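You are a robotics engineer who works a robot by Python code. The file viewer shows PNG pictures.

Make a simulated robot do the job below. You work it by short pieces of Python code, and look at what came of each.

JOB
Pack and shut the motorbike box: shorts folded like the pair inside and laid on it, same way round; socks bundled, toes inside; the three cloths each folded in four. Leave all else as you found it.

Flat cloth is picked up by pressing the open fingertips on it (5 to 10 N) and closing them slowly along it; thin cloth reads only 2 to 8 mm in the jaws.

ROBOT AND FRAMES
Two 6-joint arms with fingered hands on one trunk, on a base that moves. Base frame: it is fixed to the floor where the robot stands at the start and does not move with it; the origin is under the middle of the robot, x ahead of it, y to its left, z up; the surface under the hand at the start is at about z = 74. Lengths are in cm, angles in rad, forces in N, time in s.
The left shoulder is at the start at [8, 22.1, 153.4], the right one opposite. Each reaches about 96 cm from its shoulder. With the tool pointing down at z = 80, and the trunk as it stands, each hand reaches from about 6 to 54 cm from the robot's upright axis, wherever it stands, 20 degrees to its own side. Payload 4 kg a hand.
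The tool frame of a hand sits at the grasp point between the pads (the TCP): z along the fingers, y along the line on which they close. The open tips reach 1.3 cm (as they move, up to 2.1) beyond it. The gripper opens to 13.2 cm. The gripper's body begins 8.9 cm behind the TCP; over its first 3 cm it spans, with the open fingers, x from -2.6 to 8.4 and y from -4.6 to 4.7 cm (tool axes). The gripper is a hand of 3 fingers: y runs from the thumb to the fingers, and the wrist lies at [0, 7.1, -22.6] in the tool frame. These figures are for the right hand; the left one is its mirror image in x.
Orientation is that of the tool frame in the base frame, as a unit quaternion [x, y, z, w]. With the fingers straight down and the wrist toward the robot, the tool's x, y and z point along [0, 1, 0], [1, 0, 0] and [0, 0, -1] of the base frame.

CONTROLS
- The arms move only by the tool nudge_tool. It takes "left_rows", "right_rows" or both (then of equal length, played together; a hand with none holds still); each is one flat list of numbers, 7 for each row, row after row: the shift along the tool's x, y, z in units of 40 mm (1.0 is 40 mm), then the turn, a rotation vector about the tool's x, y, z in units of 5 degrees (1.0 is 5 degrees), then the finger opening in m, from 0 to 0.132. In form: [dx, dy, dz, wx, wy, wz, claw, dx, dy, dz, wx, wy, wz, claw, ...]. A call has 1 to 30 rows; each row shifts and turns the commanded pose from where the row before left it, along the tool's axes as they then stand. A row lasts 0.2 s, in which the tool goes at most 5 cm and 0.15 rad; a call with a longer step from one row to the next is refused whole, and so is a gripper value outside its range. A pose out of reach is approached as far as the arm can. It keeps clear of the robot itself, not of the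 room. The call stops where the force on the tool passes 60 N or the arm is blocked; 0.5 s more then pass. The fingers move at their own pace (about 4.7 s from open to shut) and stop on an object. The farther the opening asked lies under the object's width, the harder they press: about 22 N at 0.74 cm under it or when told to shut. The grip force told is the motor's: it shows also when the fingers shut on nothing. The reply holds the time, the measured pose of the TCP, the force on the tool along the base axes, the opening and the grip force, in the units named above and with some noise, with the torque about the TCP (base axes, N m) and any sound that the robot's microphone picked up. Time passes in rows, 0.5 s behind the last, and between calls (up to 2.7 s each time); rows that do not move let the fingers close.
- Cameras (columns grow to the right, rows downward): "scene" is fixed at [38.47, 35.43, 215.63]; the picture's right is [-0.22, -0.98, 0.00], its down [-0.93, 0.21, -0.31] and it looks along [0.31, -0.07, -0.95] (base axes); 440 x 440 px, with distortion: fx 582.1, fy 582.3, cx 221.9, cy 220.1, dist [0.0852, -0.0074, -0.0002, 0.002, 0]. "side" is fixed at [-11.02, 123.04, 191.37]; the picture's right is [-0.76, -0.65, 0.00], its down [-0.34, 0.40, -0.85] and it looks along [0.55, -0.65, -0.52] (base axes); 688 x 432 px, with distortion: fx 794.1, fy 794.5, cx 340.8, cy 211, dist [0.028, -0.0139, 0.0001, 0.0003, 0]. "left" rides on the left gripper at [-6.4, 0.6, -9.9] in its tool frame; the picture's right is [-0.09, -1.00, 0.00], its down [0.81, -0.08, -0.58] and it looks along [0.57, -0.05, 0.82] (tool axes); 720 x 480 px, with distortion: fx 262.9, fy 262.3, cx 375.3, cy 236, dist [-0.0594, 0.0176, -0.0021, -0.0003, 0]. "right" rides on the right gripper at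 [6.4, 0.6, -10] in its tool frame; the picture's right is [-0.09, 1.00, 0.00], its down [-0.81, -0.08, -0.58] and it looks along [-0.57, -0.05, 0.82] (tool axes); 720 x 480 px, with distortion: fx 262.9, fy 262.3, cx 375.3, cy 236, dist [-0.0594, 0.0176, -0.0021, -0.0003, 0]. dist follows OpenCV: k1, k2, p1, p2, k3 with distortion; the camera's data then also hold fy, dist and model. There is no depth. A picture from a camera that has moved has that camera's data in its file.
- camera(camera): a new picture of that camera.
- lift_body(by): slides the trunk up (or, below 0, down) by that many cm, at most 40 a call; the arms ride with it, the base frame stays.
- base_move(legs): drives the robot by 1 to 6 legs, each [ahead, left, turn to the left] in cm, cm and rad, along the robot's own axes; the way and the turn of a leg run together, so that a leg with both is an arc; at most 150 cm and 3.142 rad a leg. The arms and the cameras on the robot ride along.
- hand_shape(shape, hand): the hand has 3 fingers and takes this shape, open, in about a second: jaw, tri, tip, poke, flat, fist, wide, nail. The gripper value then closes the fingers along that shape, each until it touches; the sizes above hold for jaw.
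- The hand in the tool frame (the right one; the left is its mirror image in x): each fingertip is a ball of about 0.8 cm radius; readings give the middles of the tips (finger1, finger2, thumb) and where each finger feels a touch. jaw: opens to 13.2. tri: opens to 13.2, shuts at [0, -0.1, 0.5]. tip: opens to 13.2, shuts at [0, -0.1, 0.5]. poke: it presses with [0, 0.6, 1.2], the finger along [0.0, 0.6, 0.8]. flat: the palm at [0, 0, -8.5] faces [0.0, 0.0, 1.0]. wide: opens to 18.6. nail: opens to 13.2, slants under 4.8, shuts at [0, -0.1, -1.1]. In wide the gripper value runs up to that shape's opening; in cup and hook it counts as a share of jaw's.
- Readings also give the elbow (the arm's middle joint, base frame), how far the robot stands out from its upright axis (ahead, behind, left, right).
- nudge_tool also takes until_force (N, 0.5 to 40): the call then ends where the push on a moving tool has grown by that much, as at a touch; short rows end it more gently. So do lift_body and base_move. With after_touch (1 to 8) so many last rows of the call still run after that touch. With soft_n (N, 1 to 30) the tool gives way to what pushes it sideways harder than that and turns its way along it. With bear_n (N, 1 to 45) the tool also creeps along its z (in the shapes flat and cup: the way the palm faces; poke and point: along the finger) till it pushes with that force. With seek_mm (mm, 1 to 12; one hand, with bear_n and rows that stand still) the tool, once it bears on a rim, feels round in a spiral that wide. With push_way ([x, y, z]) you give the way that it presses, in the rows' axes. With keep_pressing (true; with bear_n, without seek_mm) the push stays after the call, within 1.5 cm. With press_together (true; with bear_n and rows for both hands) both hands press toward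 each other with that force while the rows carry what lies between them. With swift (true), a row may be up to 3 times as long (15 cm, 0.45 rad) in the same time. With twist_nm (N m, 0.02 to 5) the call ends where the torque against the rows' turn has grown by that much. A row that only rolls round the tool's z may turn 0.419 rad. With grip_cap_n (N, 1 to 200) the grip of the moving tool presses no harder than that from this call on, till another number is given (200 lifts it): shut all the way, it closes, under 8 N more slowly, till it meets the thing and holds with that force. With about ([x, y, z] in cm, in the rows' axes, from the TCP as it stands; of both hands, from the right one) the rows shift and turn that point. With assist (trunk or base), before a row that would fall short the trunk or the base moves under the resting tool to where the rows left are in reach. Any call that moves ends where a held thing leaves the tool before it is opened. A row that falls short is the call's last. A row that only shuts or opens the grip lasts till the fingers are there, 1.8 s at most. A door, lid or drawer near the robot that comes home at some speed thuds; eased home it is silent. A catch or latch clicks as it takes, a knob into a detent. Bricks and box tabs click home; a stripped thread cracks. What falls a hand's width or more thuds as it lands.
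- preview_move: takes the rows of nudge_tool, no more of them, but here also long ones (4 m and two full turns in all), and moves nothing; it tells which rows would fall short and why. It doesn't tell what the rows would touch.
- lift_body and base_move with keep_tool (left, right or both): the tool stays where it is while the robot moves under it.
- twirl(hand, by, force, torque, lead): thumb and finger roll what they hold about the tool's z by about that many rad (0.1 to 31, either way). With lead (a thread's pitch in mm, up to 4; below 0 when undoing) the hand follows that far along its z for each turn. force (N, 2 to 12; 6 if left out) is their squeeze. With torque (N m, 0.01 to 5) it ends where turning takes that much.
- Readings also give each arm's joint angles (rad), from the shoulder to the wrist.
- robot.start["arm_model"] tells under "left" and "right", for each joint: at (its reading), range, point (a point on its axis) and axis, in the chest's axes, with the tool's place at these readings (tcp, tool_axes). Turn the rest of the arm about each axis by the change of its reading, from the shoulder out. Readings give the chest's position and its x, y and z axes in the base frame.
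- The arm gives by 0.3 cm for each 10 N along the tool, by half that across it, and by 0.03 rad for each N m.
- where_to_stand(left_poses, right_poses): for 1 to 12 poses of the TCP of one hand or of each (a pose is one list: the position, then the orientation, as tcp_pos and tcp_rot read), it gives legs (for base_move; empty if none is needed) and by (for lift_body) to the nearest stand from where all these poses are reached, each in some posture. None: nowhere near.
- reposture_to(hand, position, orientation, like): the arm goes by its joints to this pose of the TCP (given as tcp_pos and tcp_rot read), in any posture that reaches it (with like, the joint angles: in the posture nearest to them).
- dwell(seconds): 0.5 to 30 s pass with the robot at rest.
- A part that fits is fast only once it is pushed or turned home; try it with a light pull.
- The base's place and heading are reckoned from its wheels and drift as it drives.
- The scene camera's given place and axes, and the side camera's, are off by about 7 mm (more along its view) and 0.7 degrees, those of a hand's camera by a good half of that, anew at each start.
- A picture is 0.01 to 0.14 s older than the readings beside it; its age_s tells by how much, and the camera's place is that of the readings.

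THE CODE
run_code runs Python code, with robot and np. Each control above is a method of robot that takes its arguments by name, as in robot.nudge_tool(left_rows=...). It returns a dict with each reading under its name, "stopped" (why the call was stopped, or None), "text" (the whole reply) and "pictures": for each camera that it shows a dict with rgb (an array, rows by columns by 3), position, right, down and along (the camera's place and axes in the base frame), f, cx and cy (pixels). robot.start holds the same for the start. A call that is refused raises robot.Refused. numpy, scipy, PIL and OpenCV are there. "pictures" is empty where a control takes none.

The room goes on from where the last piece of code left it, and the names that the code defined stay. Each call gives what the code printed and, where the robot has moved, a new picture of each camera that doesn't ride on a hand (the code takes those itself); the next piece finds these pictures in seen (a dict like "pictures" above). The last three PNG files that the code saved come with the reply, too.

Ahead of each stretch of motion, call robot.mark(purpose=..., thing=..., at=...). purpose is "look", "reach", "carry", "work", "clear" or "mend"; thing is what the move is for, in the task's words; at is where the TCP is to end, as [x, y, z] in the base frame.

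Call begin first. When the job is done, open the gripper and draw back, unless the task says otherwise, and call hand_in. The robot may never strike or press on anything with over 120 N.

Request:
begin()

```text
The code runs in /workdir/runs/start0.
clock: 0.0
left_tcp_pos: [72.83, 22.16, 100.33]
left_tcp_rot: [0.685, 0.685, 0.174, 0.175]
left_force: [0.0, 0.0, 0.0]
left_moment: [0.0, 0.0, 0.0]
left_finger_gap: 13.2
left_grasp_force: 0.1
left_shape: jaw
left_fingertips: [[-1.24, 7.41, 0.45], [1.26, 7.42, 0.48], [0.0, -7.49, 0.38]]
left_joint angles: [0.0, 0.641, 0.0, 0.988, 0.0, -1.824, 0.0]
left_elbow: [33.5, 22.1, 125.59]
right_tcp_pos: [55.61, 9.87, 98.63]
right_tcp_rot: [0.707, 0.708, 0.0, 0.0]
right_force: [0.0, 0.0, 0.0]
right_moment: [0.0, 0.0, 0.0]
right_finger_gap: 13.2
right_grasp_force: 0.0
right_shape: jaw
right_fingertips: [[1.15, 7.42, 0.5], [-1.24, 7.48, 0.51], [0.0, -7.49, 0.47]]
right_joint angles: [-0.531, 0.803, 0.0, 0.621, 0.368, -2.021, 0.588]
right_elbow: [33.5, -7.1, 130.1]
trunk travel left (down, up): [-78.7, 5.3]
robot x, y, heading: [0.35, 0.08, 0.003]
stands out: [81.0, 29.0, 29.0, 32.0]
chest position: [0.54, 0.14, 153.43]
chest axes: [[1.0, 0.0, -0.0035], [0.0, 1.0, -0.0009], [0.0035, 0.0009, 1.0]]
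at 0 s; pictures: scene, side
```

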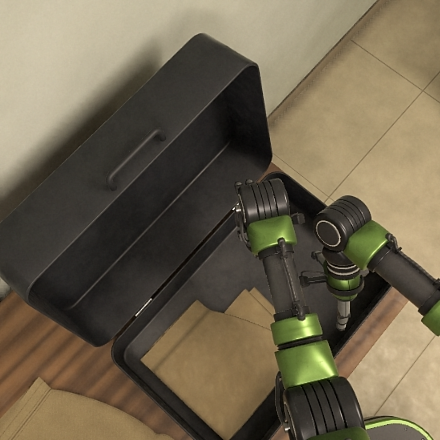

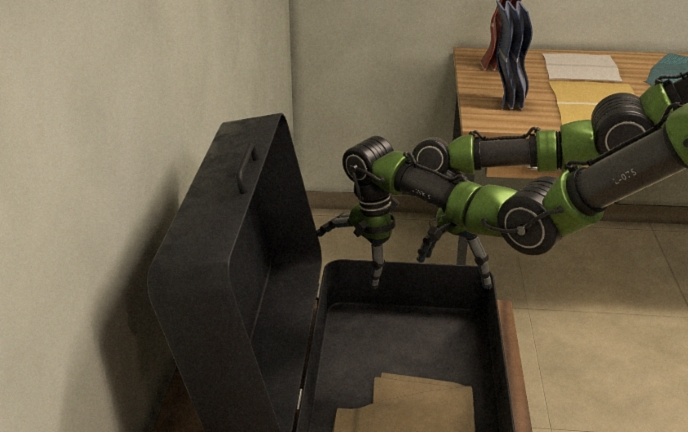

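```python
from PIL import Image
import cv2, json
print({k:(v if k not in('pictures',) else None) for k,v in robot.start.items()})
def grab(cam):
    r=robot.camera(camera=cam)
    return r['pictures'][cam]
def save(p,name,s=1):
    im=Image.fromarray(np.asarray(p['rgb']).astype(np.uint8))
    if s!=1: im=im.resize((int(im.width*s),int(im.height*s)),Image.LANCZOS)
    im.save(name)
P0={c:grab(c) for c in ['scene','side','left','right']}
for c in P0: print(c,{k:v for k,v in P0[c].items() if k!='rgb'})
save(P0['scene'],'scene.png',2); save(P0['side'],'side.png',2);save(P0['left'],'left.png',1.5);save(P0['right'],'right.png',1.5)
```

```text
{'stopped': None, 'text': 'clock: 0.0\nleft_tcp_pos: [72.83, 22.16, 100.33]\nleft_tcp_rot: [0.685, 0.685, 0.174, 0.175]\nleft_force: [0.0, 0.0, 0.0]\nleft_moment: [0.0, 0.0, 0.0]\nleft_finger_gap: 13.2\nleft_grasp_force: 0.1\nleft_shape: jaw\nleft_fingertips: [[-1.24, 7.41, 0.45], [1.26, 7.42, 0.48], [0.0, -7.49, 0.38]]\nleft_joint angles: [0.0, 0.641, 0.0, 0.988, 0.0, -1.824, 0.0]\nleft_elbow: [33.5, 22.1, 125.59]\nright_tcp_pos: [55.61, 9.87, 98.63]\nright_tcp_rot: [0.707, 0.708, 0.0, 0.0]\nright_force: [0.0, 0.0, 0.0]\nright_moment: [0.0, 0.0, 0.0]\nright_finger_gap: 13.2\nright_grasp_force: 0.0\nright_shape: jaw\nright_fingertips: [[1.15, 7.42, 0.5], [-1.24, 7.48, 0.51], [0.0, -7.49, 0.47]]\nright_joint angles: [-0.531, 0.803, 0.0, 0.621, 0.368, -2.021, 0.588]\nright_elbow: [33.5, -7.1, 130.1]\ntrunk travel left (down, up): [-78.7, 5.3]\nrobot x, y, heading: [0.35, 0.08, 0.003]\nstands out: [81.0, 29.0, 29.0, 32.0]\nchest position: [0.54, 0.14, 153.43]\nchest axes: [[1.0, 0.0, -0.0035], [0.0, 1.0, -0.0009], [0.0035, 0.0009, 1.0]]', 'clock': 0.0, 'left_tcp_pos': [72.83, 22.16, 100.33], 'left_tcp_rot': [0.685, 0.685, 0.174, 0.175], 'left_force':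 [0.0, 0.0, 0.0], 'left_moment': [0.0, 0.0, 0.0], 'left_finger_gap': 13.2, 'left_grasp_force': 0.1, 'left_shape': 'jaw', 'left_fingertips': [[-1.24, 7.41, 0.45], [1.26, 7.42, 0.48], [0.0, -7.49, 0.38]], 'left_joint angles': [0.0, 0.641, 0.0, 0.988, 0.0, -1.824, 0.0], 'left_elbow': [33.5, 22.1, 125.59], 'right_tcp_pos': [55.61, 9.87, 98.63], 'right_tcp_rot': [0.707, 0.708, 0.0, 0.0], 'right_force': [0.0, 0.0, 0.0], 'right_moment': [0.0, 0.0, 0.0], 'right_finger_gap': 13.2, 'right_grasp_force': 0.0, 'right_shape': 'jaw', 'right_fingertips': [[1.15, 7.42, 0.5], [-1.24, 7.48, 0.51], [0.0, -7.49, 0.47]], 'right_joint angles': [-0.531, 0.803, 0.0, 0.621, 0.368, -2.021, 0.588], 'right_elbow': [33.5, -7.1, 130.1], 'trunk travel left (down, up)': [-78.7, 5.3], 'robot x, y, heading': [0.35, 0.08, 0.003], 'stands out': [81.0, 29.0, 29.0, 32.0], 'chest position': [0.54, 0.14, 153.43], 'chest axes': [[1.0, 0.0, -0.0035], [0.0, 1.0, -0.0009], [0.0035, 0.0009, 1.0]], 'pictures': None, 'arm_model': {'left': {'at': [-0.00017, 0.64054, 0.0, 0.98733, 0.0, -1.82404, 0.00017], 'range': [[-1.8675, 1.8675], [-1.15192, 2.16421], [0.0, 0.0], [0.03491, 2.56563], [-2.86234, 2.86234], [-2.00713, 2.00713], [-3.00197, 3.00197]], 'point': [[7.42, 21.93, 10.42], [7.46, 21.94, 0.06], [14.21, 21.95, -8.94], [33.01, 21.96, -27.65], [44.16, 21.96, -30.77], [67.38, 21.95, -29.37], [66.04, 21.96, -36.24]], 'axis': [[-0.0035, -0.0009, 1.0], [-0.0002, -1.0, -0.0009], [0.0, 0.0, 0.0], [-0.0002, -1.0, -0.0009], [-0.9982, 0.0003, -0.0606], [-0.0002, -1.0, -0.0009], [0.1914, -0.001, 0.9815]], 'slides': [False, False, False, False, False, False, False], 'tcp': [72.11, 21.98, -52.53], 'tool_axes': [[0.0001, 1.0, 0.001], [0.8749, -0.0005, 0.4843], [0.4843, 0.0008, -0.8749]]}, 'right': {'at': [-0.53075, 0.80355, 0.0,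 0.62204, 0.36809, -2.02127, 0.58853], 'range': [[-1.8675, 1.8675], [-1.15192, 2.16421], [0.0, 0.0], [0.03491, 2.56563], [-2.86234, 2.86234], [-2.00713, 2.00713], [-3.00197, 3.00197]], 'point': [[7.42, -22.24, 10.38], [7.46, -22.23, 0.02], [14.47, -18.12, -7.76], [33.09, -7.21, -23.17], [41.97, -2.0, -28.48], [61.83, 9.66, -31.76], [57.37, 9.66, -37.16]], 'axis': [[0.0035, 0.0009, -1.0], [0.5062, -0.8624, 0.001], [0.0, 0.0, 0.0], [0.5062, -0.8624, 0.001], [0.8538, 0.501, -0.1413], [0.4286, -0.8307, -0.3554], [-0.6376, 0.0005, -0.7703]], 'slides': [False, False, False, False, False, False, False], 'tcp': [54.91, 9.68, -54.37], 'tool_axes': [[-0.0012, 1.0, 0.0017], [1.0, 0.0012, 0.0067], [0.0067, 0.0017, -1.0]]}}}
scene {'position': array([ 38.47,  35.43, 215.63]), 'right': array([-0.2187, -0.9758,  0.    ]), 'down': array([-0.9264,  0.2076, -0.314 ]), 'along': array([ 0.3064, -0.0687, -0.9494]), 'f': 582.1, 'cx': 221.9, 'cy': 220.1, 'fy': 582.3, 'dist': array([ 0.0852, -0.0074, -0.0002,  0.002 ,  0.    ]), 'model': 'radial', 'age_s': 0.014}
side {'position': array([-11.02, 123.04, 191.37]), 'right': array([-0.7608, -0.649 ,  0.    ]), 'down': array([-0.338 ,  0.3962, -0.8537]), 'along': array([ 0.5541, -0.6495, -0.5207]), 'f': 794.1, 'cx': 340.8, 'cy': 211.0, 'fy': 794.5, 'dist': array([ 0.028 , -0.0139,  0.0001,  0.0003,  0.    ]), 'model': 'radial', 'age_s': 0.048}
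left {'position': array([ 68.49,  15.78, 109.38]), 'right': array([-0.8742, -0.0942, -0.4762]), 'down': array([-0.3428,  0.8144,  0.4682]), 'along': array([ 0.3437,  0.5726, -0.7442]), 'f': 262.9, 'cx': 375.3, 'cy': 236.0, 'fy': 262.3, 'dist': array([-0.0594,  0.0176, -0.0021, -0.0003,  0.    ]), 'model': 'radial', 'age_s': 0.035}
right {'position': array([ 56.25,  16.29, 108.54]), 'right': array([ 0.9959, -0.0902, -0.    ]), 'down': array([-0.0738, -0.8147,  0.5752]), 'along': array([-0.0519, -0.5729, -0.818 ]), 'f': 262.9, 'cx': 375.3, 'cy': 236.0, 'fy': 262.3, 'dist': array([-0.0594,  0.0176, -0.0021, -0.0003,  0.    ]), 'model': 'radial', 'age_s': 0.036}
at 0 s; pictures: side.png, left.png, right.png
```

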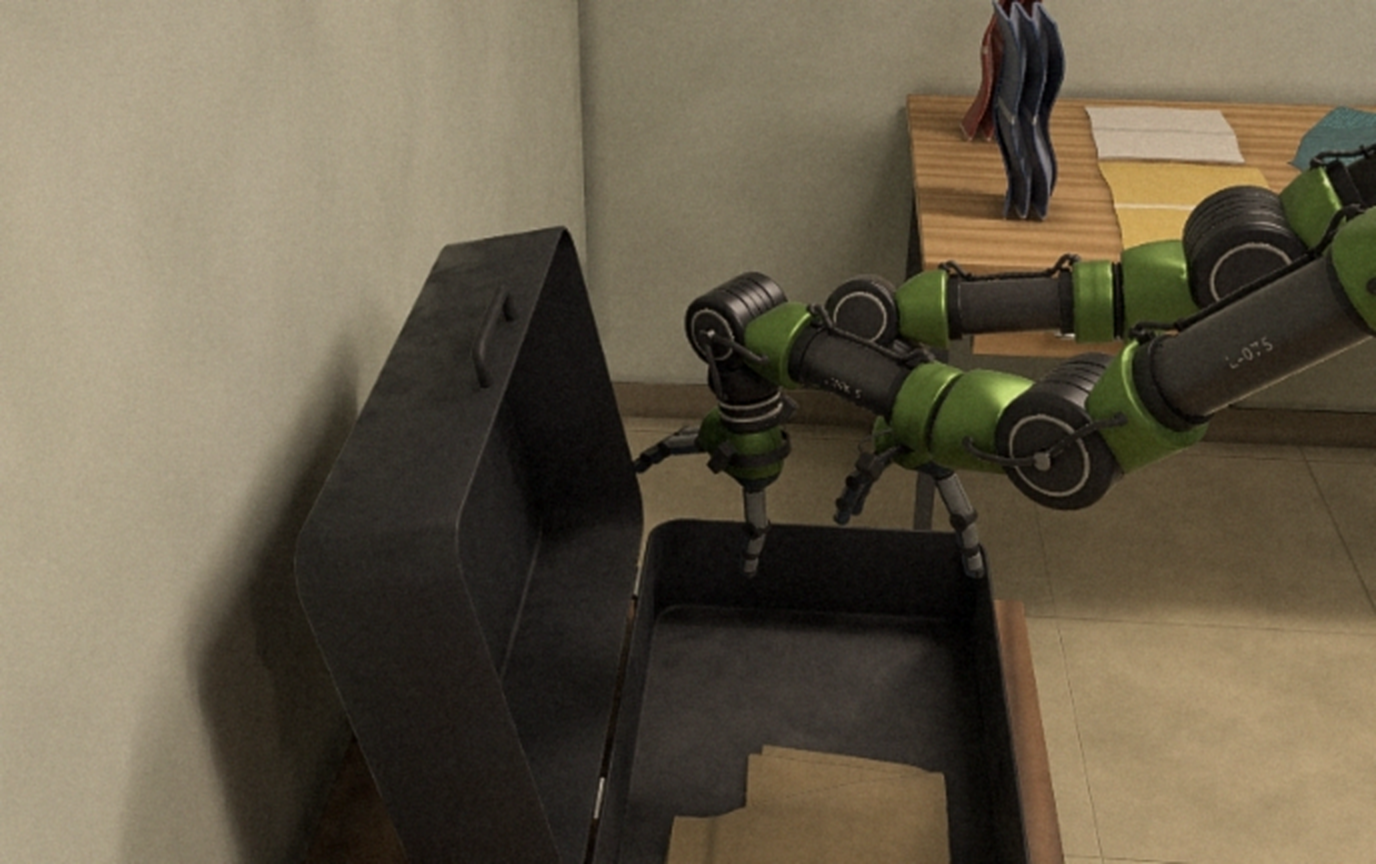

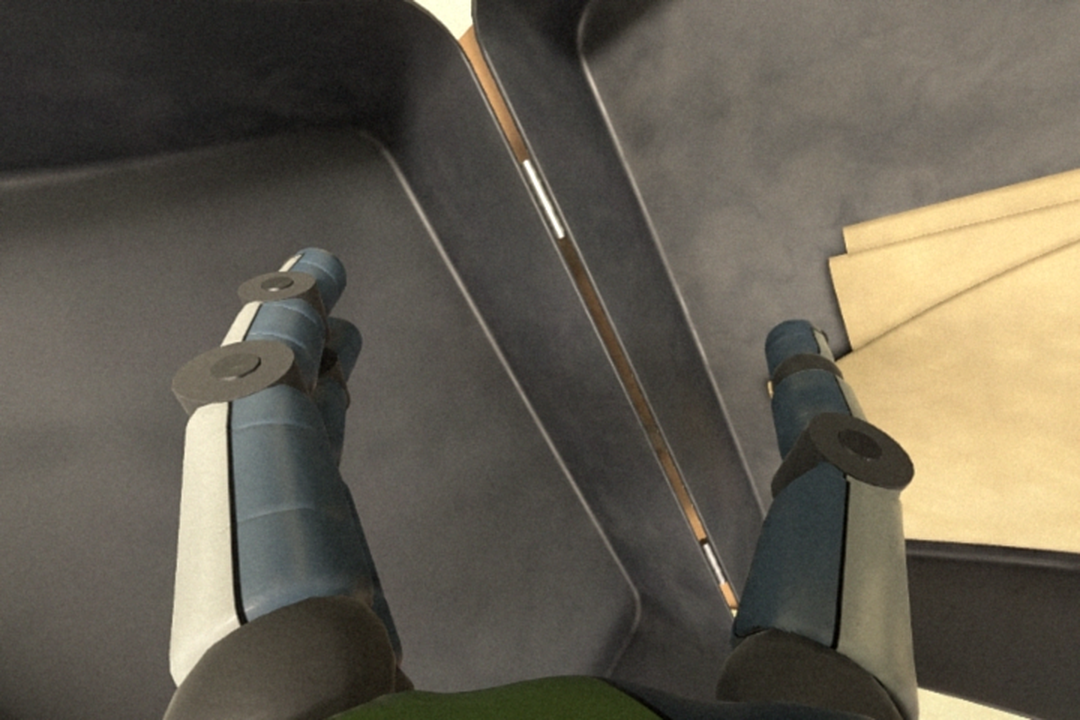

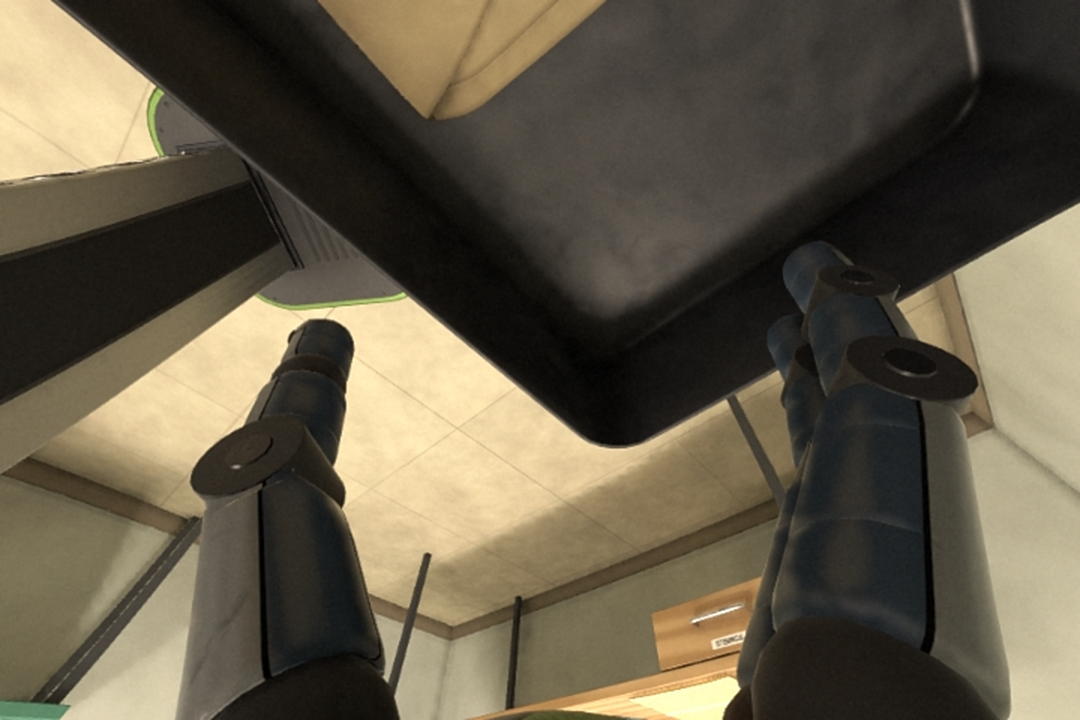

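View /workdir/runs/start0/scene.png

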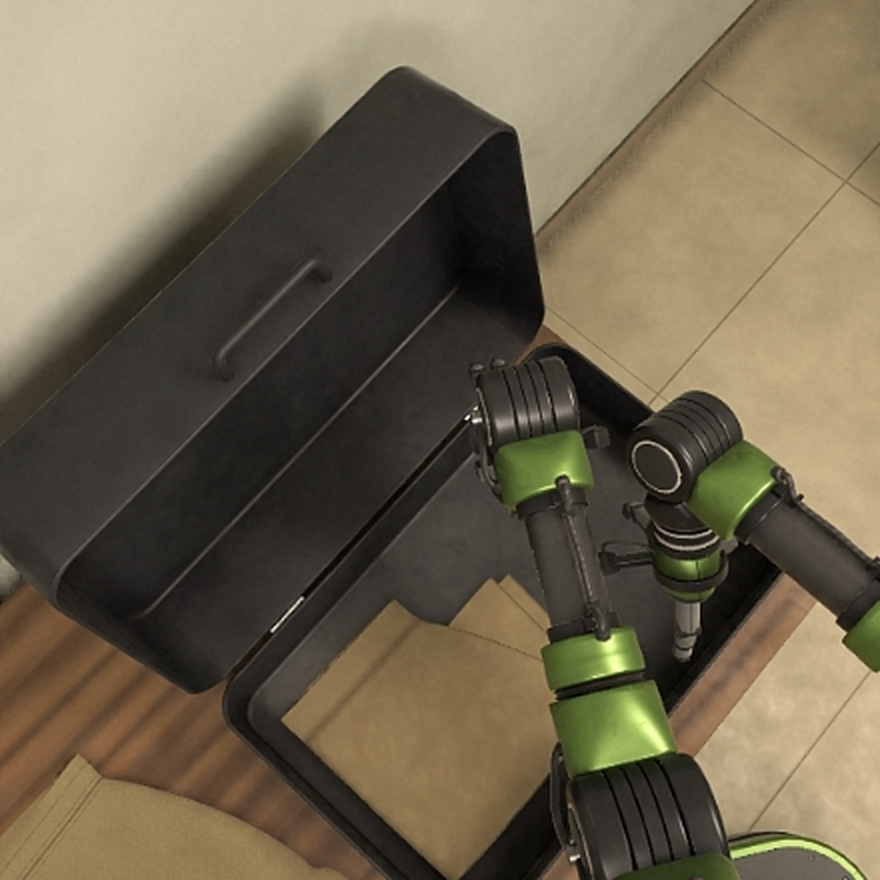

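```python
from scipy.spatial.transform import Rotation as Rot
def K(p): return np.array([[p['f'],0,p['cx']],[0,p.get('fy',p['f']),p['cy']],[0,0,1.]])
def camR(p): return np.stack([p['right'],p['down'],p['along']],1)
def ray(p,u,v):
    x=cv2.undistortPointsIter(np.array([[[u,v]]],float),K(p),np.array(p['dist'],float),None,None,(cv2.TERM_CRITERIA_COUNT|cv2.TERM_CRITERIA_EPS,50,1e-9))[0,0]
    d=camR(p)@np.array([x[0],x[1],1.]); return d/np.linalg.norm(d)
def onz(p,u,v,z):
    d=ray(p,u,v); o=np.array(p['position']); return o+d*(z-o[2])/d[2]
def proj(p,X):
    X=np.atleast_2d(np.array(X,float)); c=(X-np.array(p['position']))@camR(p)
    uv,_=cv2.projectPoints(c.reshape(-1,1,3),np.zeros(3),np.zeros(3),K(p),np.array(p['dist'],float))
    return uv.reshape(-1,2)
def tri(obs):
    A=np.zeros((3,3));b=np.zeros(3)
    for p,u,v in obs:
        d=ray(p,u,v);M=np.eye(3)-np.outer(d,d);A+=M;b+=M@np.array(p['position'])
    X=np.linalg.solve(A,b)
    res=[np.linalg.norm(np.cross(ray(p,u,v),X-np.array(p['position']))) for p,u,v in obs]
    return X,res
def crop(p,name,box,s=4,gamma=1):
    a=np.asarray(p['rgb']).astype(float)
    a=255*(a/255)**gamma
    im=Image.fromarray(a.astype(np.uint8)).crop(box)
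    im.resize((int(im.width*s),int(im.height*s)),Image.LANCZOS).save(name)
crop(P0['side'],'a.png',(440,0,688,190),5)
np.set_printoptions(precision=2,suppress=True)
S=P0['scene'];D=P0['side']
print('shorts in box corner',tri([(S,500/2,576/2),(D,765/2,746/2)]))
print(tri([(S,395/2,600/2),(D,675/2,816/2)]))
print('hinge',tri([(S,288/2,613/2),(D,600/2,797/2)]))
print('handle',tri([(S,322/2,272/2),(D,510/2,313/2)]),tri([(S,226/2,372/2),(D,485/2,380/2)]))
print('lid corner',tri([(S,510/2,128/2),(D,565/2,228/2)]),tri([(S,58/2,590/2),(D,458/2,528/2)]))
for u,v in [(40,378),(52,388),(0,415),(175,438),(410,298),(272,160),(0,298)]: print(u,v,onz(S,u,v,74))
for u,v in [(454,48),(462,135),(543,53),(610,55),(620,82),(550,80),(510,109),(485,69),(688,54),(511,301),(531,431)]: print(u,v,onz(D,u,v,74))
```

```text
shorts in box corner (array([64.67, 21.94, 74.52]), [np.float64(0.8070556276115464), np.float64(0.807055627611546)])
(array([65.07, 35.36, 74.23]), [np.float64(0.3177661958335331), np.float64(0.3177661958335307)])
hinge (array([63.91, 47.21, 86.51]), [np.float64(0.3437555568208156), np.float64(0.34375555682083425)])
handle (array([ 84.62,  35.55, 124.71]), [np.float64(0.39720485218951296), np.float64(0.3972048521895064)]) (array([ 77.54,  45.21, 124.47]), [np.float64(0.2414844819462028), np.float64(0.2414844819461925)])
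lid corner (array([ 96.2 ,  16.19, 122.93]), [np.float64(0.1687902725557088), np.float64(0.1687902725557183)]) (array([ 62.72,  61.3 , 124.37]), [np.float64(0.29184429249644245), np.float64(0.29184429249645844)])
40 378 [55.72 74.94 74.  ]
52 388 [52.88 72.52 74.  ]
0 415 [49.77 84.54 74.  ]
175 438 [35.97 46.87 74.  ]
410 298 [ 54.76 -14.99  74.  ]
272 160 [97.63  8.58 74.  ]
0 298 [76.54 82.12 74.  ]
454 48 [ 163.78 -156.25   74.  ]
462 135 [114.71 -87.13  74.  ]
543 53 [ 131.93 -175.17   74.  ]
610 55 [ 109.54 -190.85   74.  ]
620 82 [  94.   -165.55   74.  ]
550 80 [ 115.46 -150.13   74.  ]
510 109 [ 113.29 -116.19   74.  ]
485 69 [ 140.8  -143.89   74.  ]
688 54 [  85.37 -212.61   74.  ]
511 301 [ 56.13 -18.35  74.  ]
531 431 [32.33 15.16 74.  ]
at 0 s; pictures: a.png
```

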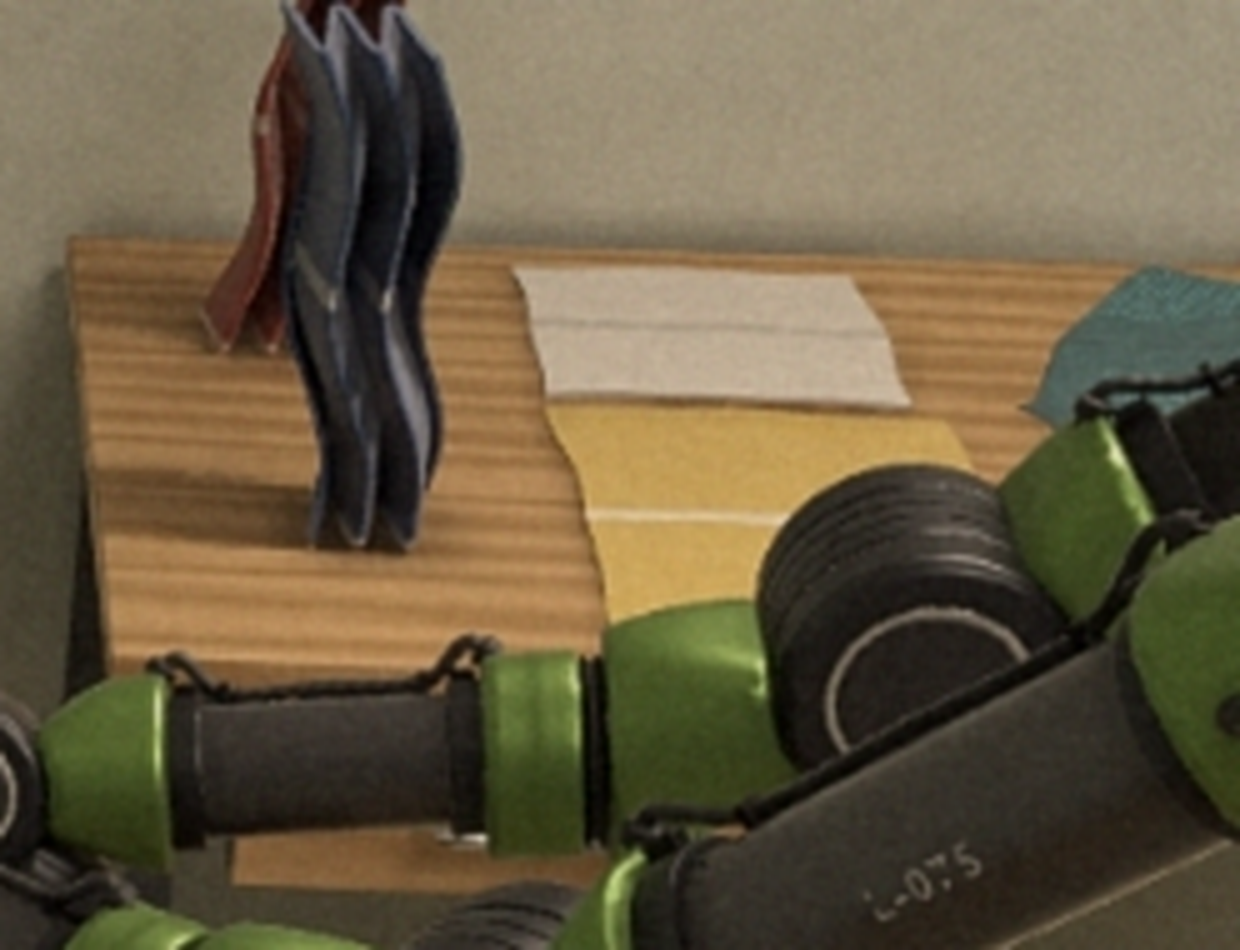

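```python
TH=np.radians(36.6)
def Rz(a): return np.array([[np.cos(a),-np.sin(a),0],[np.sin(a),np.cos(a),0],[0,0,1.]])
RW=Rz(TH)   # room (u,v,z) -> base
def W(x): return np.array(x,float)@RW.T
def U(x): return np.array(x,float)@RW
def topview(p,name,ur,vr,z=74,s=10,gamma=1,grid=10,ret=False):
    # picture: up = +u, left = +v
    us=np.arange(ur[1],ur[0],-1/s); vs=np.arange(vr[1],vr[0],-1/s)
    VV,UU=np.meshgrid(vs,us)
    X=W(np.stack([UU.ravel(),VV.ravel(),np.full(UU.size,z)],1))
    c=(X-np.array(p['position']))@camR(p)
    zz=np.maximum(c[:,2],1e-6); x=c[:,0]/zz;y=c[:,1]/zz;r2=x*x+y*y
    k1,k2,p1,p2,k3=p['dist']
    f=1+k1*r2+k2*r2*r2
    xd=x*f+2*p1*x*y+p2*(r2+2*x*x); yd=y*f+p1*(r2+2*y*y)+2*p2*x*y
    mx=(p['f']*xd+p['cx']); my=(p['fy']*yd+p['cy'])
    bad=(c[:,2]<=0)|(r2>4.5); mx[bad]=-10;my[bad]=-10
    a=np.asarray(p['rgb']).astype(float); a=(255*(a/255)**gamma).astype(np.uint8)
    im=cv2.remap(a,mx.reshape(UU.shape).astype(np.float32),my.reshape(UU.shape).astype(np.float32),cv2.INTER_CUBIC)
    if grid:
        ov=im.copy()
        for u in np.arange(np.ceil(ur[0]/grid)*grid,ur[1],grid):
            y=int(round((ur[1]-u)*s)); cv2.line(ov,(0,y),(im.shape[1],y),(0,255,255),1)
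        for v in np.arange(np.ceil(vr[0]/grid)*grid,vr[1]+.01,grid):
            x=int(round((vr[1]-v)*s)); cv2.line(ov,(x,0),(x,im.shape[0]),(0,255,255),1)
        im=cv2.addWeighted(ov,0.25,im,0.75,0)
        for u in np.arange(np.ceil(ur[0]/grid)*grid,ur[1],grid):
            y=int(round((ur[1]-u)*s)); cv2.putText(im,'%d'%u,(2,y-2),0,0.45,(0,255,255),1)
        for v in np.arange(np.ceil(vr[0]/grid)*grid,vr[1]+.01,grid):
            x=int(round((vr[1]-v)*s)); cv2.putText(im,'%d'%v,(x+2,12),0,0.45,(0,255,255),1)
    if name: Image.fromarray(im).save(name)
    if ret: return im
topview(S,'a.png',(20,110),(-60,50),s=9)
topview(P0['left'],'b.png',(30,90),(-45,25),s=12)
topview(D,'c.png',(-60,60),(-240,-120),s=8)
```

```text
at 0 s; pictures: a.png, b.png, c.png
```

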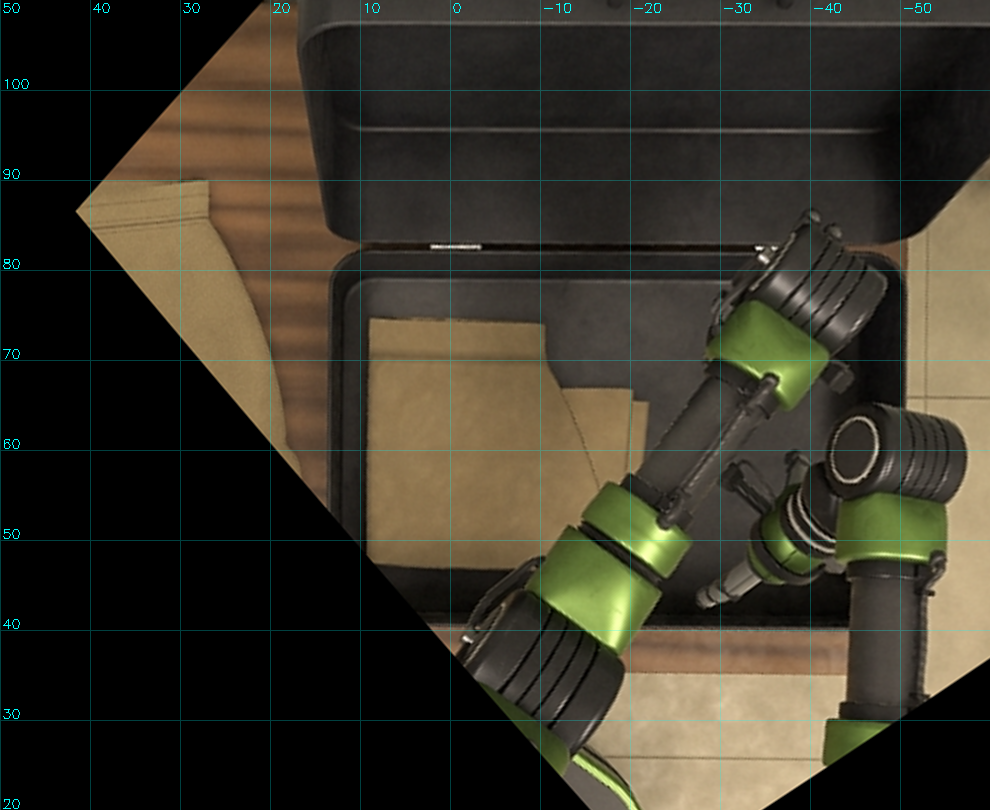

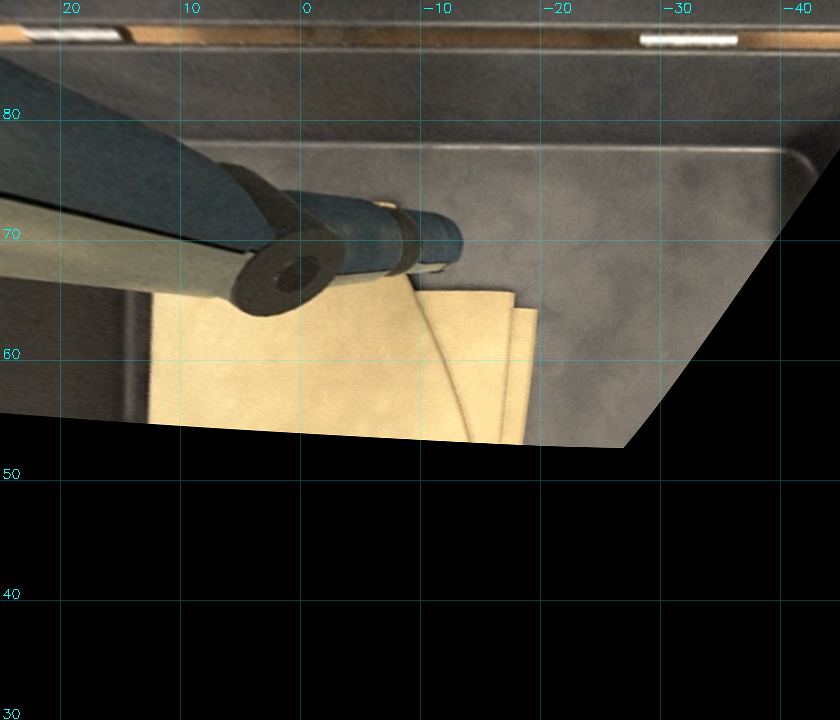

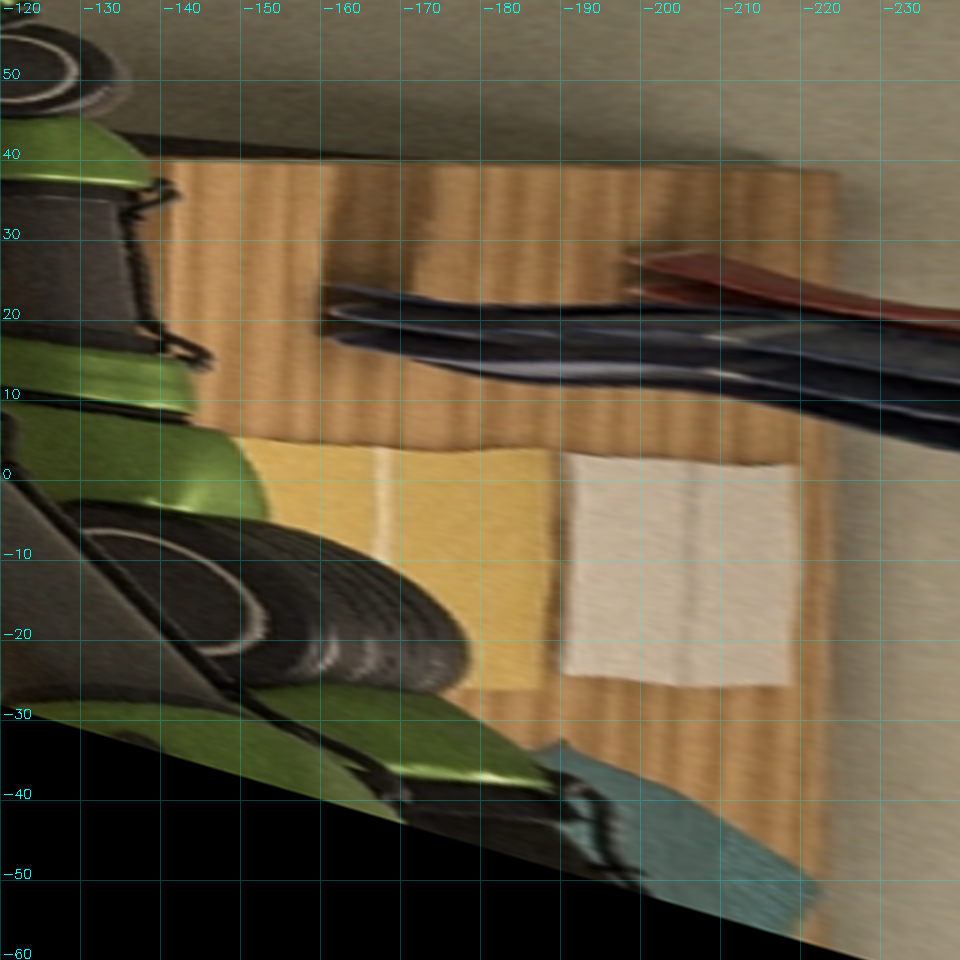

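```python
from scipy.optimize import least_squares
AM=robot.start['arm_model']
JI=[0,1,3,4,5,6]
def rodr(a,t):
    a=np.array(a,float);n=np.linalg.norm(a)
    if n<1e-9: return np.eye(3)
    a=a/n;Kx=np.array([[0,-a[2],a[1]],[a[2],0,-a[0]],[-a[1],a[0],0]])
    return np.eye(3)+np.sin(t)*Kx+(1-np.cos(t))*Kx@Kx
def fk_c(h,q,full=False):
    m=AM[h];R=np.eye(3);t=np.zeros(3);pts=[];axs=[]
    for i in range(7):
        p=np.array(m['point'][i]);pts.append(R@p+t);axs.append(R@np.array(m['axis'][i]))
        if i==2: continue
        Ri=rodr(m['axis'][i],q[i]-m['at'][i]);t=t+R@(p-Ri@p);R=R@Ri
    P=R@np.array(m['tcp'])+t;RR=R@np.array(m['tool_axes']).T
    return (P,RR,np.array(pts),np.array(axs)) if full else (P,RR)
def ik_c(h,P,R,q0,it=60):
    m=AM[h];lo=np.array([r[0] for r in m['range']]);hi=np.array([r[1] for r in m['range']])
    q=np.clip(np.array(q0,float),lo,hi)
    for k in range(it):
        p,r,pts,axs=fk_c(h,q,True)
        e=np.r_[(P-p)/30,Rot.from_matrix(R@r.T).as_rotvec()]
        if np.linalg.norm(e)<3e-4: break
        J=np.stack([np.r_[np.cross(axs[i],p-pts[i])/30,axs[i]] for i in JI],1)
        dq=J.T@np.linalg.solve(J@J.T+0.002*np.eye(6),e)
        n=np.abs(dq).max()
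        if n>0.4: dq*=0.4/n
        q[JI]+=dq;q=np.clip(q,lo,hi)
    p,r=fk_c(h,q)
    return q,np.linalg.norm(P-p),np.linalg.norm(Rot.from_matrix(R@r.T).as_rotvec())
st=robot.start
for h in ['left','right']:
    p,r=fk_c(h,st[h+'_joint angles']);C=np.array(st['chest axes']).T
    print(C@p+st['chest position'],st[h+'_tcp_pos'])
RD=np.array([[0,1,0],[1,0,0],[0,0,-1.]]).T
def tool(yaw=0,pitch=0,roll=0):
    # in robot/room axes; yaw about z (deg), pitch>0: fingers lean forward (+x), roll>0: fingers lean to the left (+y)
    return rodr([1,0,0],np.radians(roll))@rodr([0,-1,0],np.radians(pitch))@Rz(np.radians(yaw))@RD
def reach(h,P,R):
    best=None
    for q0 in ([0,.6,0,1,0,-1.8,0],[0,.6,0,1,0,-1.,2.5],[0,.6,0,1,0,-1.,-2.5],[0,.6,0,1,.8,-1.5,1.5],[0,.6,0,1,-.8,-1.5,-1.5]):
        q,e,a=ik_c(h,np.array(P,float),R,q0,40)
        if e<.1 and a<.01: return q
    return None
import time
t0=time.time()
for yaw,pitch in [(0,0),(0,20),(0,35),(90,0),(-90,0),(160,0),(-160,0),(90,25),(-90,25)]:
    print('left yaw',yaw,'pitch',pitch)
    for dz in [-78,-68,-58,-48,-38]:
        print('  ',dz,''.join('#' if reach('left',[x,22,dz],tool(yaw,pitch)) is not None else '.' for x in range(20,105,5)))
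print(time.time()-t0)
```

```text
[ 72.51  22.08 100.68] [72.83, 22.16, 100.33]
[55.2   9.76 98.8 ] [55.61, 9.87, 98.63]
left yaw 0 pitch 0
   -78 ######...........
   -68 .......#.........
   -58 .................
   -48 .................
   -38 .................
left yaw 0 pitch 20
   -78 ########.........
   -68 ##########.......
   -58 ##......###......
   -48 ...........#.....
   -38 .................
left yaw 0 pitch 35
   -78 #########........
   -68 ###########......
   -58 ############.....
   -48 ..#......####....
   -38 ............##...
left yaw 90 pitch 0
   -78 #######..........
   -68 #########........
   -58 ##########.......
   -48 ......#####......
   -38 .........###.....
left yaw -90 pitch 0
   -78 #######..........
   -68 #########........
   -58 ###########......
   -48 ......#####......
   -38 .........###.....
left yaw 160 pitch 0
   -78 #########........
   -68 ###########......
   -58 ############.....
   -48 .############....
   -38 ....#########....
left yaw -160 pitch 0
   -78 #########........
   -68 ###########......
   -58 ############.....
   -48 .############....
   -38 ....#########....
left yaw 90 pitch 25
   -78 ########.........
   -68 ###########......
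   -58 ############.....
   -48 .############....
   -38 ....##########...
left yaw -90 pitch 25
   -78 ########.........
   -68 ###########......
   -58 ############.....
   -48 .############....
   -38 ....##########...
27.89020609855652
at 0 s; pictures: none, as the robot has not moved
```

```python
from scipy.spatial.transform import Slerp
from scipy.interpolate import PchipInterpolator
ST=dict(robot.start)
def upd(r):
    for k,v in r.items():
        if k!='pictures': ST[k]=v
    return r
def pose(h):  # room frame
    return U(ST[h+'_tcp_pos']), RW.T@Rot.from_quat(ST[h+'_tcp_rot']).as_matrix()
def basepose():
    x,y,a=ST['robot x, y, heading'];p=U([x,y,0]);return np.array([p[0],p[1],np.degrees(a-TH)])
def chest():
    return U(ST['chest position']),RW.T@np.array(ST['chest axes']).T
def show():
    print('t',ST['clock'],'stopped',ST['stopped'],'base',basepose(),'chest z',ST['chest position'][2])
    for h in('left','right'):
        p,R=pose(h)
        print(' ',h,p,'y',R[:,1],'z',R[:,2],'gap',ST[h+'_finger_gap'],'grip',ST[h+'_grasp_force'],'F',U(ST[h+'_force']),'q',np.array(ST[h+'_joint angles']))
    known=('clock','left_','right_','trunk','robot x','stands out','chest')
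    for l in ST['text'].split('\n'):
        if not l.startswith(known) or 'touch' in l: print('  >',l)
def mark(purpose,thing,at): robot.mark(purpose=purpose,thing=thing,at=[float(x) for x in W(at)])
def dense(wps,n=400,smooth=True):
    # wps: list of (P,R,gap); returns sampler over s in [0,len-1]
    Ps=np.array([w[0] for w in wps],float);t=np.arange(len(wps))
    f=PchipInterpolator(t,Ps) if smooth and len(wps)>2 else (lambda s:np.stack([np.interp(s,t,Ps[:,i]) for i in range(3)],-1))
    sl=Slerp(t,Rot.from_matrix(np.array([w[1] for w in wps])))
    g=np.array([w[2] for w in wps],float)
    return lambda s:(f(s),sl(s).as_matrix(),np.interp(s,t,g))
def plan(L=None,R=None,v=4.0,w=0.12,smooth=True,ease=True,start=None):
    # L,R: lists of (P,R,gap cm) in room frame; same length if both
    hs={h:x for h,x in(('left',L),('right',R)) if x is not None}
    n=len(next(iter(hs.values())))
    fs={}
    for h,x in hs.items():
        p,r=pose(h) if not(start and h in start) else start[h]
        fs[h]=dense([(p,r,x[0][2])]+list(x),smooth=smooth)
    s=np.linspace(0,n,n*100+1);c=np.zeros(len(s)-1)
    for h,f in fs.items():
        P,Rm,g=f(s)
        d=np.linalg.norm(np.diff(P,axis=0),axis=1)/v
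        a=(Rot.from_matrix(Rm[:-1]).inv()*Rot.from_matrix(Rm[1:])).magnitude()/w
        c=np.maximum(c,np.maximum(d,a))
    cum=np.r_[0,np.cumsum(c+1e-9)];T=cum[-1]
    if ease and T>2:
        m=int(np.ceil(T+1.0));wt=np.ones(m);wt[0]=wt[-1]=.5
    else:
        m=max(1,int(np.ceil(T)));wt=np.ones(m)
    ss=np.interp(np.r_[0,np.cumsum(wt)]/wt.sum()*T,cum,s);ss[-1]=n
    return {h:list(zip(*f(ss))) for h,f in fs.items()}
def torows(seq):
    rows=[]
    for (p0,r0,_),(p1,r1,g) in zip(seq[:-1],seq[1:]):
        rows.append(list(r0.T@(p1-p0)/4)+list(Rot.from_matrix(r0.T@r1).as_rotvec()/np.radians(5))+[min(max(g,0),13.2)/100])
    return rows
def check(pl,C=None,q0=None,verbose=True):
    cp,cR=chest() if C is None else C
    out={}
    for h,seq in pl.items():
        q=np.array(ST[h+'_joint angles']) if q0 is None else q0[h];worst=(0,0);Q=[];bad=[]
        for i,(p,r,g) in enumerate(seq):
            q,e,a=ik_c(h,cR.T@(p-cp)-np.array([.35,0,-.3]),cR.T@r,q);Q.append(q)
            if e>.3 or a>.02: bad.append((i,round(e,1),round(a,2)))
        Q=np.array(Q);out[h]=Q
        if verbose: print(h,len(seq)-1,'rows; bad',[(b[0],float(b[1]),float(b[2])) for b in bad],'\n   qmin',Q.min(0),'qmax',Q.max(0),'maxstep',np.abs(np.diff(Q,axis=0)).max().round(2))
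    return out
def run(pl,**kw):
    rows={h:torows(s) for h,s in pl.items()};n=len(next(iter(rows.values())))
    k=int(np.ceil(n/30));sz=int(np.ceil(n/k))
    for i in range(0,n,sz):
        r=upd(robot.nudge_tool(**{h+'_rows':[float(x) for row in rr[i:i+sz] for x in row] for h,rr in rows.items()},**kw))
        if r['stopped']: print('STOPPED',r['stopped']);break
    return r
def preview(pl):
    rows={h:torows(s)[:30] for h,s in pl.items()}
    print(robot.preview_move(**{h+'_rows':[float(x) for row in rr for x in row] for h,rr in rows.items()})['text'])
def B(p,R=None):  # robot-relative -> room
    b=basepose();M=Rz(np.radians(b[2]));P=M@np.array(p,float)+[b[0],b[1],0]
    return P if R is None else (P,M@R)
show()
pl=plan(L=[(*B([54,26,104],tool(-30,25)),13.2)],R=[(*B([54,-8,102],tool(45,10)),13.2)])
check(pl);preview(pl)
```

```text
t 0.0 stopped None base [  0.33  -0.14 -36.43] chest z 153.43
  left [ 71.68 -25.63 100.33] y [ 0.71 -0.52  0.48] z [ 0.38 -0.29 -0.88] gap 13.2 grip 0.1 F [0. 0. 0.] q [ 0.    0.64  0.    0.99  0.   -1.82  0.  ]
  right [ 50.53 -25.23  98.63] y [ 0.8 -0.6  0. ] z [ 0.  0. -1.] gap 13.2 grip 0.0 F [0. 0. 0.] q [-0.53  0.8   0.    0.62  0.37 -2.02  0.59]
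left 8 rows; bad [(4, 1.1, 0.05), (5, 2.1, 0.09), (6, 2.7, 0.12), (7, 3.1, 0.14), (8, 3.2, 0.14)] 
   qmin [ 0.    0.15  0.    0.98 -0.4  -2.01 -0.65] qmax [ 0.01  0.64  0.    1.85  0.   -1.83 -0.  ] maxstep 0.15
right 8 rows; bad [(1, 1.7, 0.07), (2, 4.2, 0.18), (3, 6.3, 0.27), (4, 7.9, 0.34), (5, 8.8, 0.37), (6, 8.9, 0.38), (7, 8.3, 0.36), (8, 7.7, 0.33)] 
   qmin [-0.53  0.37  0.    0.61 -0.43 -2.01 -0.57] qmax [-0.4   0.81  0.    1.51  0.37 -2.01  0.59] maxstep 0.2
left hand would fall short: row 4, 5, 6, 7, 8 (row 4: joint 5 at its end (1 is at the shoulder); short by 1.9 cm and 0.052 rad; the last pose is in reach with the trunk moved by 5.0 cm; with assist the robot looks for a place from which the rows are in reach)
right hand would fall short: row 1, 2, 3, 4, 5, 6, 7, 8 (row 1: joint 5 at its end (1 is at the shoulder); short by 1.2 cm and 0.052 rad; no clear posture reaches the last pose from here; it does with the base 0.0 cm ahead and 45.0 to the left; it does with the tool turned by [0.367, -0.367, 0.07] rad about the base axes; with assist the robot looks for a place from which the rows are in reach)
left fingertips at the last pose, as now bent (base frame): [[59.6, 21.4, 106.1], [60.7, 23.5, 106.6], [48.4, 29.9, 101.0]]
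right fingertips at the last pose, as now bent (base frame): [[58.6, -1.8, 102.4], [60.2, -3.5, 102.7], [49.0, -13.2, 100.8]]
at 0 s; pictures: scene, side
```

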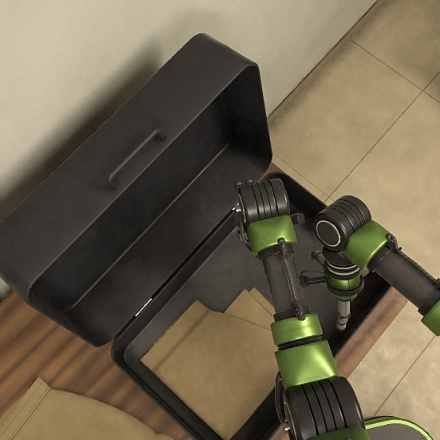

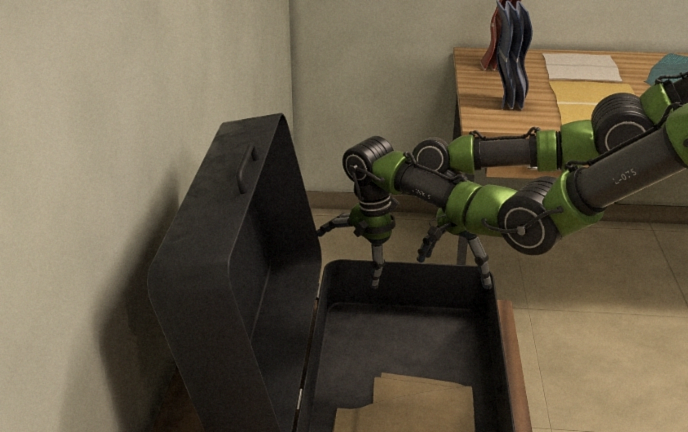

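```python
OFF=np.array([.35,0,-.3])
def ikr(h,P,R,q0=None,C=None):
    cp,cR=chest() if C is None else C
    return ik_c(h,cR.T@(np.array(P,float)-cp)-OFF,cR.T@R,ST[h+'_joint angles'] if q0 is None else q0,150)
def fkr(h,q,C=None,full=False):
    cp,cR=chest() if C is None else C
    p,r,pts,axs=fk_c(h,q,True)
    if full: return cR@(p+OFF)+cp,cR@r,pts@cR.T+cp
    return cR@(p+OFF)+cp,cR@r
def jway(h,wps,k=8,q0=None):
    # joint-space way through Cartesian waypoints -> list of Cartesian waypoints (k per leg)
    qs=[np.array(ST[h+'_joint angles'],float)];Ps=[pose(h)]
    for i,wp in enumerate(wps):
        seed=wp[3] if len(wp)>3 else qs[-1]
        q,e,a=ikr(h,wp[0],wp[1],seed)
        if e>.2 or a>.02: print('IK short',h,i,round(e,1),round(a,2),q)
        qs.append(q);Ps.append((np.array(wp[0],float),wp[1]))
    f=PchipInterpolator(np.arange(len(qs)),np.array(qs))
    dP=[P-fkr(h,q)[0] for q,(P,R) in zip(qs,Ps)]
    out=[]
    for i in range(len(wps)):
        for j in range(1,k+1):
            s=j/k;p,r=fkr(h,f(i+s));p=p+dP[i]*(1-s)+dP[i+1]*s
            if j==k: p,r=Ps[i+1]
            else: r=Rot.from_matrix(r).as_matrix()
            out.append((p,r,wps[i][2]))
    return out
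L=jway('left',[(*B([53,24,103],tool(-60,20)),13.2)]);R=jway('right',[(*B([48,-20,105],tool(90,12)),13.2)])
pl=plan(L=L,R=R);Q=check(pl);preview(pl)
for h in pl: print(h,np.array([x[0] for x in pl[h]])[::2])
```

```text
left 16 rows; bad [] 
   qmin [-0.1   0.1   0.    0.98 -0.64 -1.98 -1.09] qmax [ 0.    0.64  0.    1.85  0.   -1.83 -0.  ] maxstep 0.08
right 16 rows; bad [] 
   qmin [-0.53  0.01  0.    0.61 -0.78 -2.01 -1.55] qmax [-0.26  0.81  0.    2.01  0.37 -1.91  0.59] maxstep 0.16
every row is in reach
left fingertips at the last pose, as now bent (base frame): [[55.8, 17.1, 103.6], [57.8, 18.3, 104.3], [49.7, 30.6, 101.5]]
right fingertips at the last pose, as now bent (base frame): [[47.1, -12.5, 104.4], [49.5, -12.5, 104.9], [48.3, -27.4, 104.7]]
left [[ 71.68 -25.63 100.33]
 [ 70.81 -25.11 100.19]
 [ 69.44 -24.19 100.13]
 [ 67.82 -22.98 100.17]
 [ 65.96 -21.43 100.37]
 [ 63.88 -19.51 100.75]
 [ 61.58 -17.18 101.35]
 [ 59.07 -14.44 102.22]
 [ 57.22 -12.31 103.  ]]
right [[ 50.53 -25.23  98.63]
 [ 51.2  -27.52  97.76]
 [ 51.13 -30.47  97.26]
 [ 50.13 -33.3   97.35]
 [ 47.8  -36.    97.92]
 [ 44.12 -38.6   98.99]
 [ 39.01 -41.08 100.6 ]
 [ 32.45 -43.37 102.89]
 [ 27.07 -44.74 105.  ]]
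at 0 s; pictures: scene, side
```

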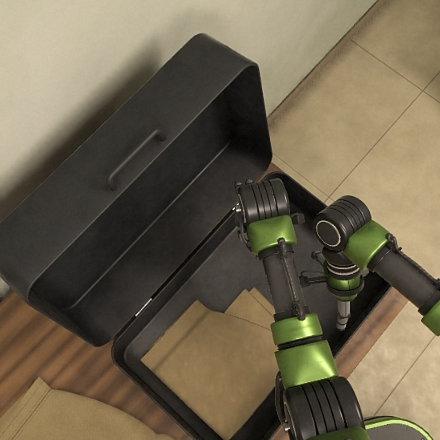

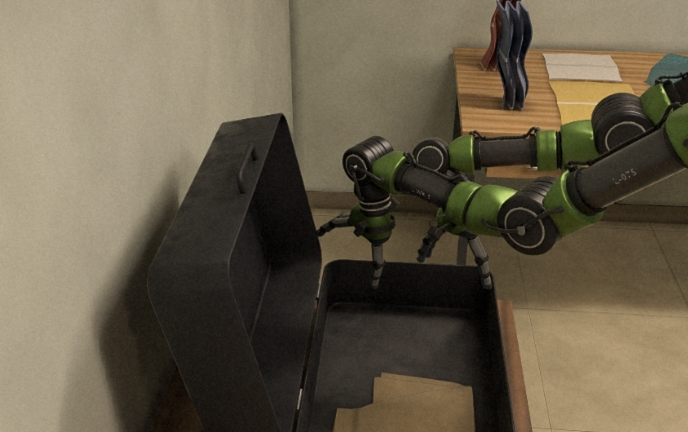

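```python
mark('reach','shorts',[53,36,103])
run(pl);show()
A1={c:grab(c) for c in ['left','right']}
def legto(u,v,hd):
    # single leg (arc) that ends at the given room pose
    b=basepose();d=Rz(-np.radians(b[2]))@np.array([u-b[0],v-b[1],0]);a=np.radians((hd-b[2]+180)%360-180)
    if abs(a)<1e-4: return [float(d[0]),float(d[1]),0.]
    V=np.array([[np.sin(a),-(1-np.cos(a))],[1-np.cos(a),np.sin(a)]])/a
    x=np.linalg.solve(V,d[:2]);return [float(x[0]),float(x[1]),float(a)]
print(legto(0,10,0))
upd(robot.base_move(legs=[legto(0,10,0)]));show()
A2={c:grab(c) for c in ['left','right']}
save(A1['left'],'a.png',1.5);save(A2['left'],'b.png',1.5);save(A2['right'],'c.png',1.5)
```

```text
t 4.7 stopped None base [  0.33  -0.14 -36.43] chest z 153.43
  left [ 57.01 -12.32 103.07] y [-0.14 -0.98  0.17] z [ 0.28 -0.2  -0.94] gap 13.2 grip 0.0 F [ 1.05 -1.78 -0.4 ] q [-0.1   0.1   0.    1.85 -0.64 -1.98 -1.09]
  right [ 26.8  -44.76 105.11] y [0.6 0.8 0. ] z [ 0.17 -0.13 -0.98] gap 13.2 grip 0.0 F [1. 0. 1.] q [-0.26  0.    0.    2.01 -0.78 -1.9  -1.55]
  > left joints allow a turn about the tool's z of: [1.92, 0.0]
  > right joints allow a turn about the tool's z of: [0.175, -1.396]
[-3.542410353262697, 9.695917559684442, 0.6357905062299245]
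t 6.9 stopped None base [-0.28 10.29 -0.39] chest z 153.43
  left [ 53.23  33.76 103.12] y [ 0.46 -0.87  0.17] z [ 0.34  0.   -0.94] gap 13.2 grip 0.0 F [ 1.34 -0.87 -0.6 ] q [-0.1   0.1   0.    1.85 -0.64 -1.98 -1.09]
  right [ 47.88 -10.25 105.08] y [0.01 1.   0.  ] z [ 0.21  0.   -0.98] gap 13.2 grip 0.1 F [0.43 1.92 1.  ] q [-0.26  0.    0.    2.02 -0.78 -1.9  -1.54]
at 7 s; pictures: scene, side, a.png, b.png, c.png
```

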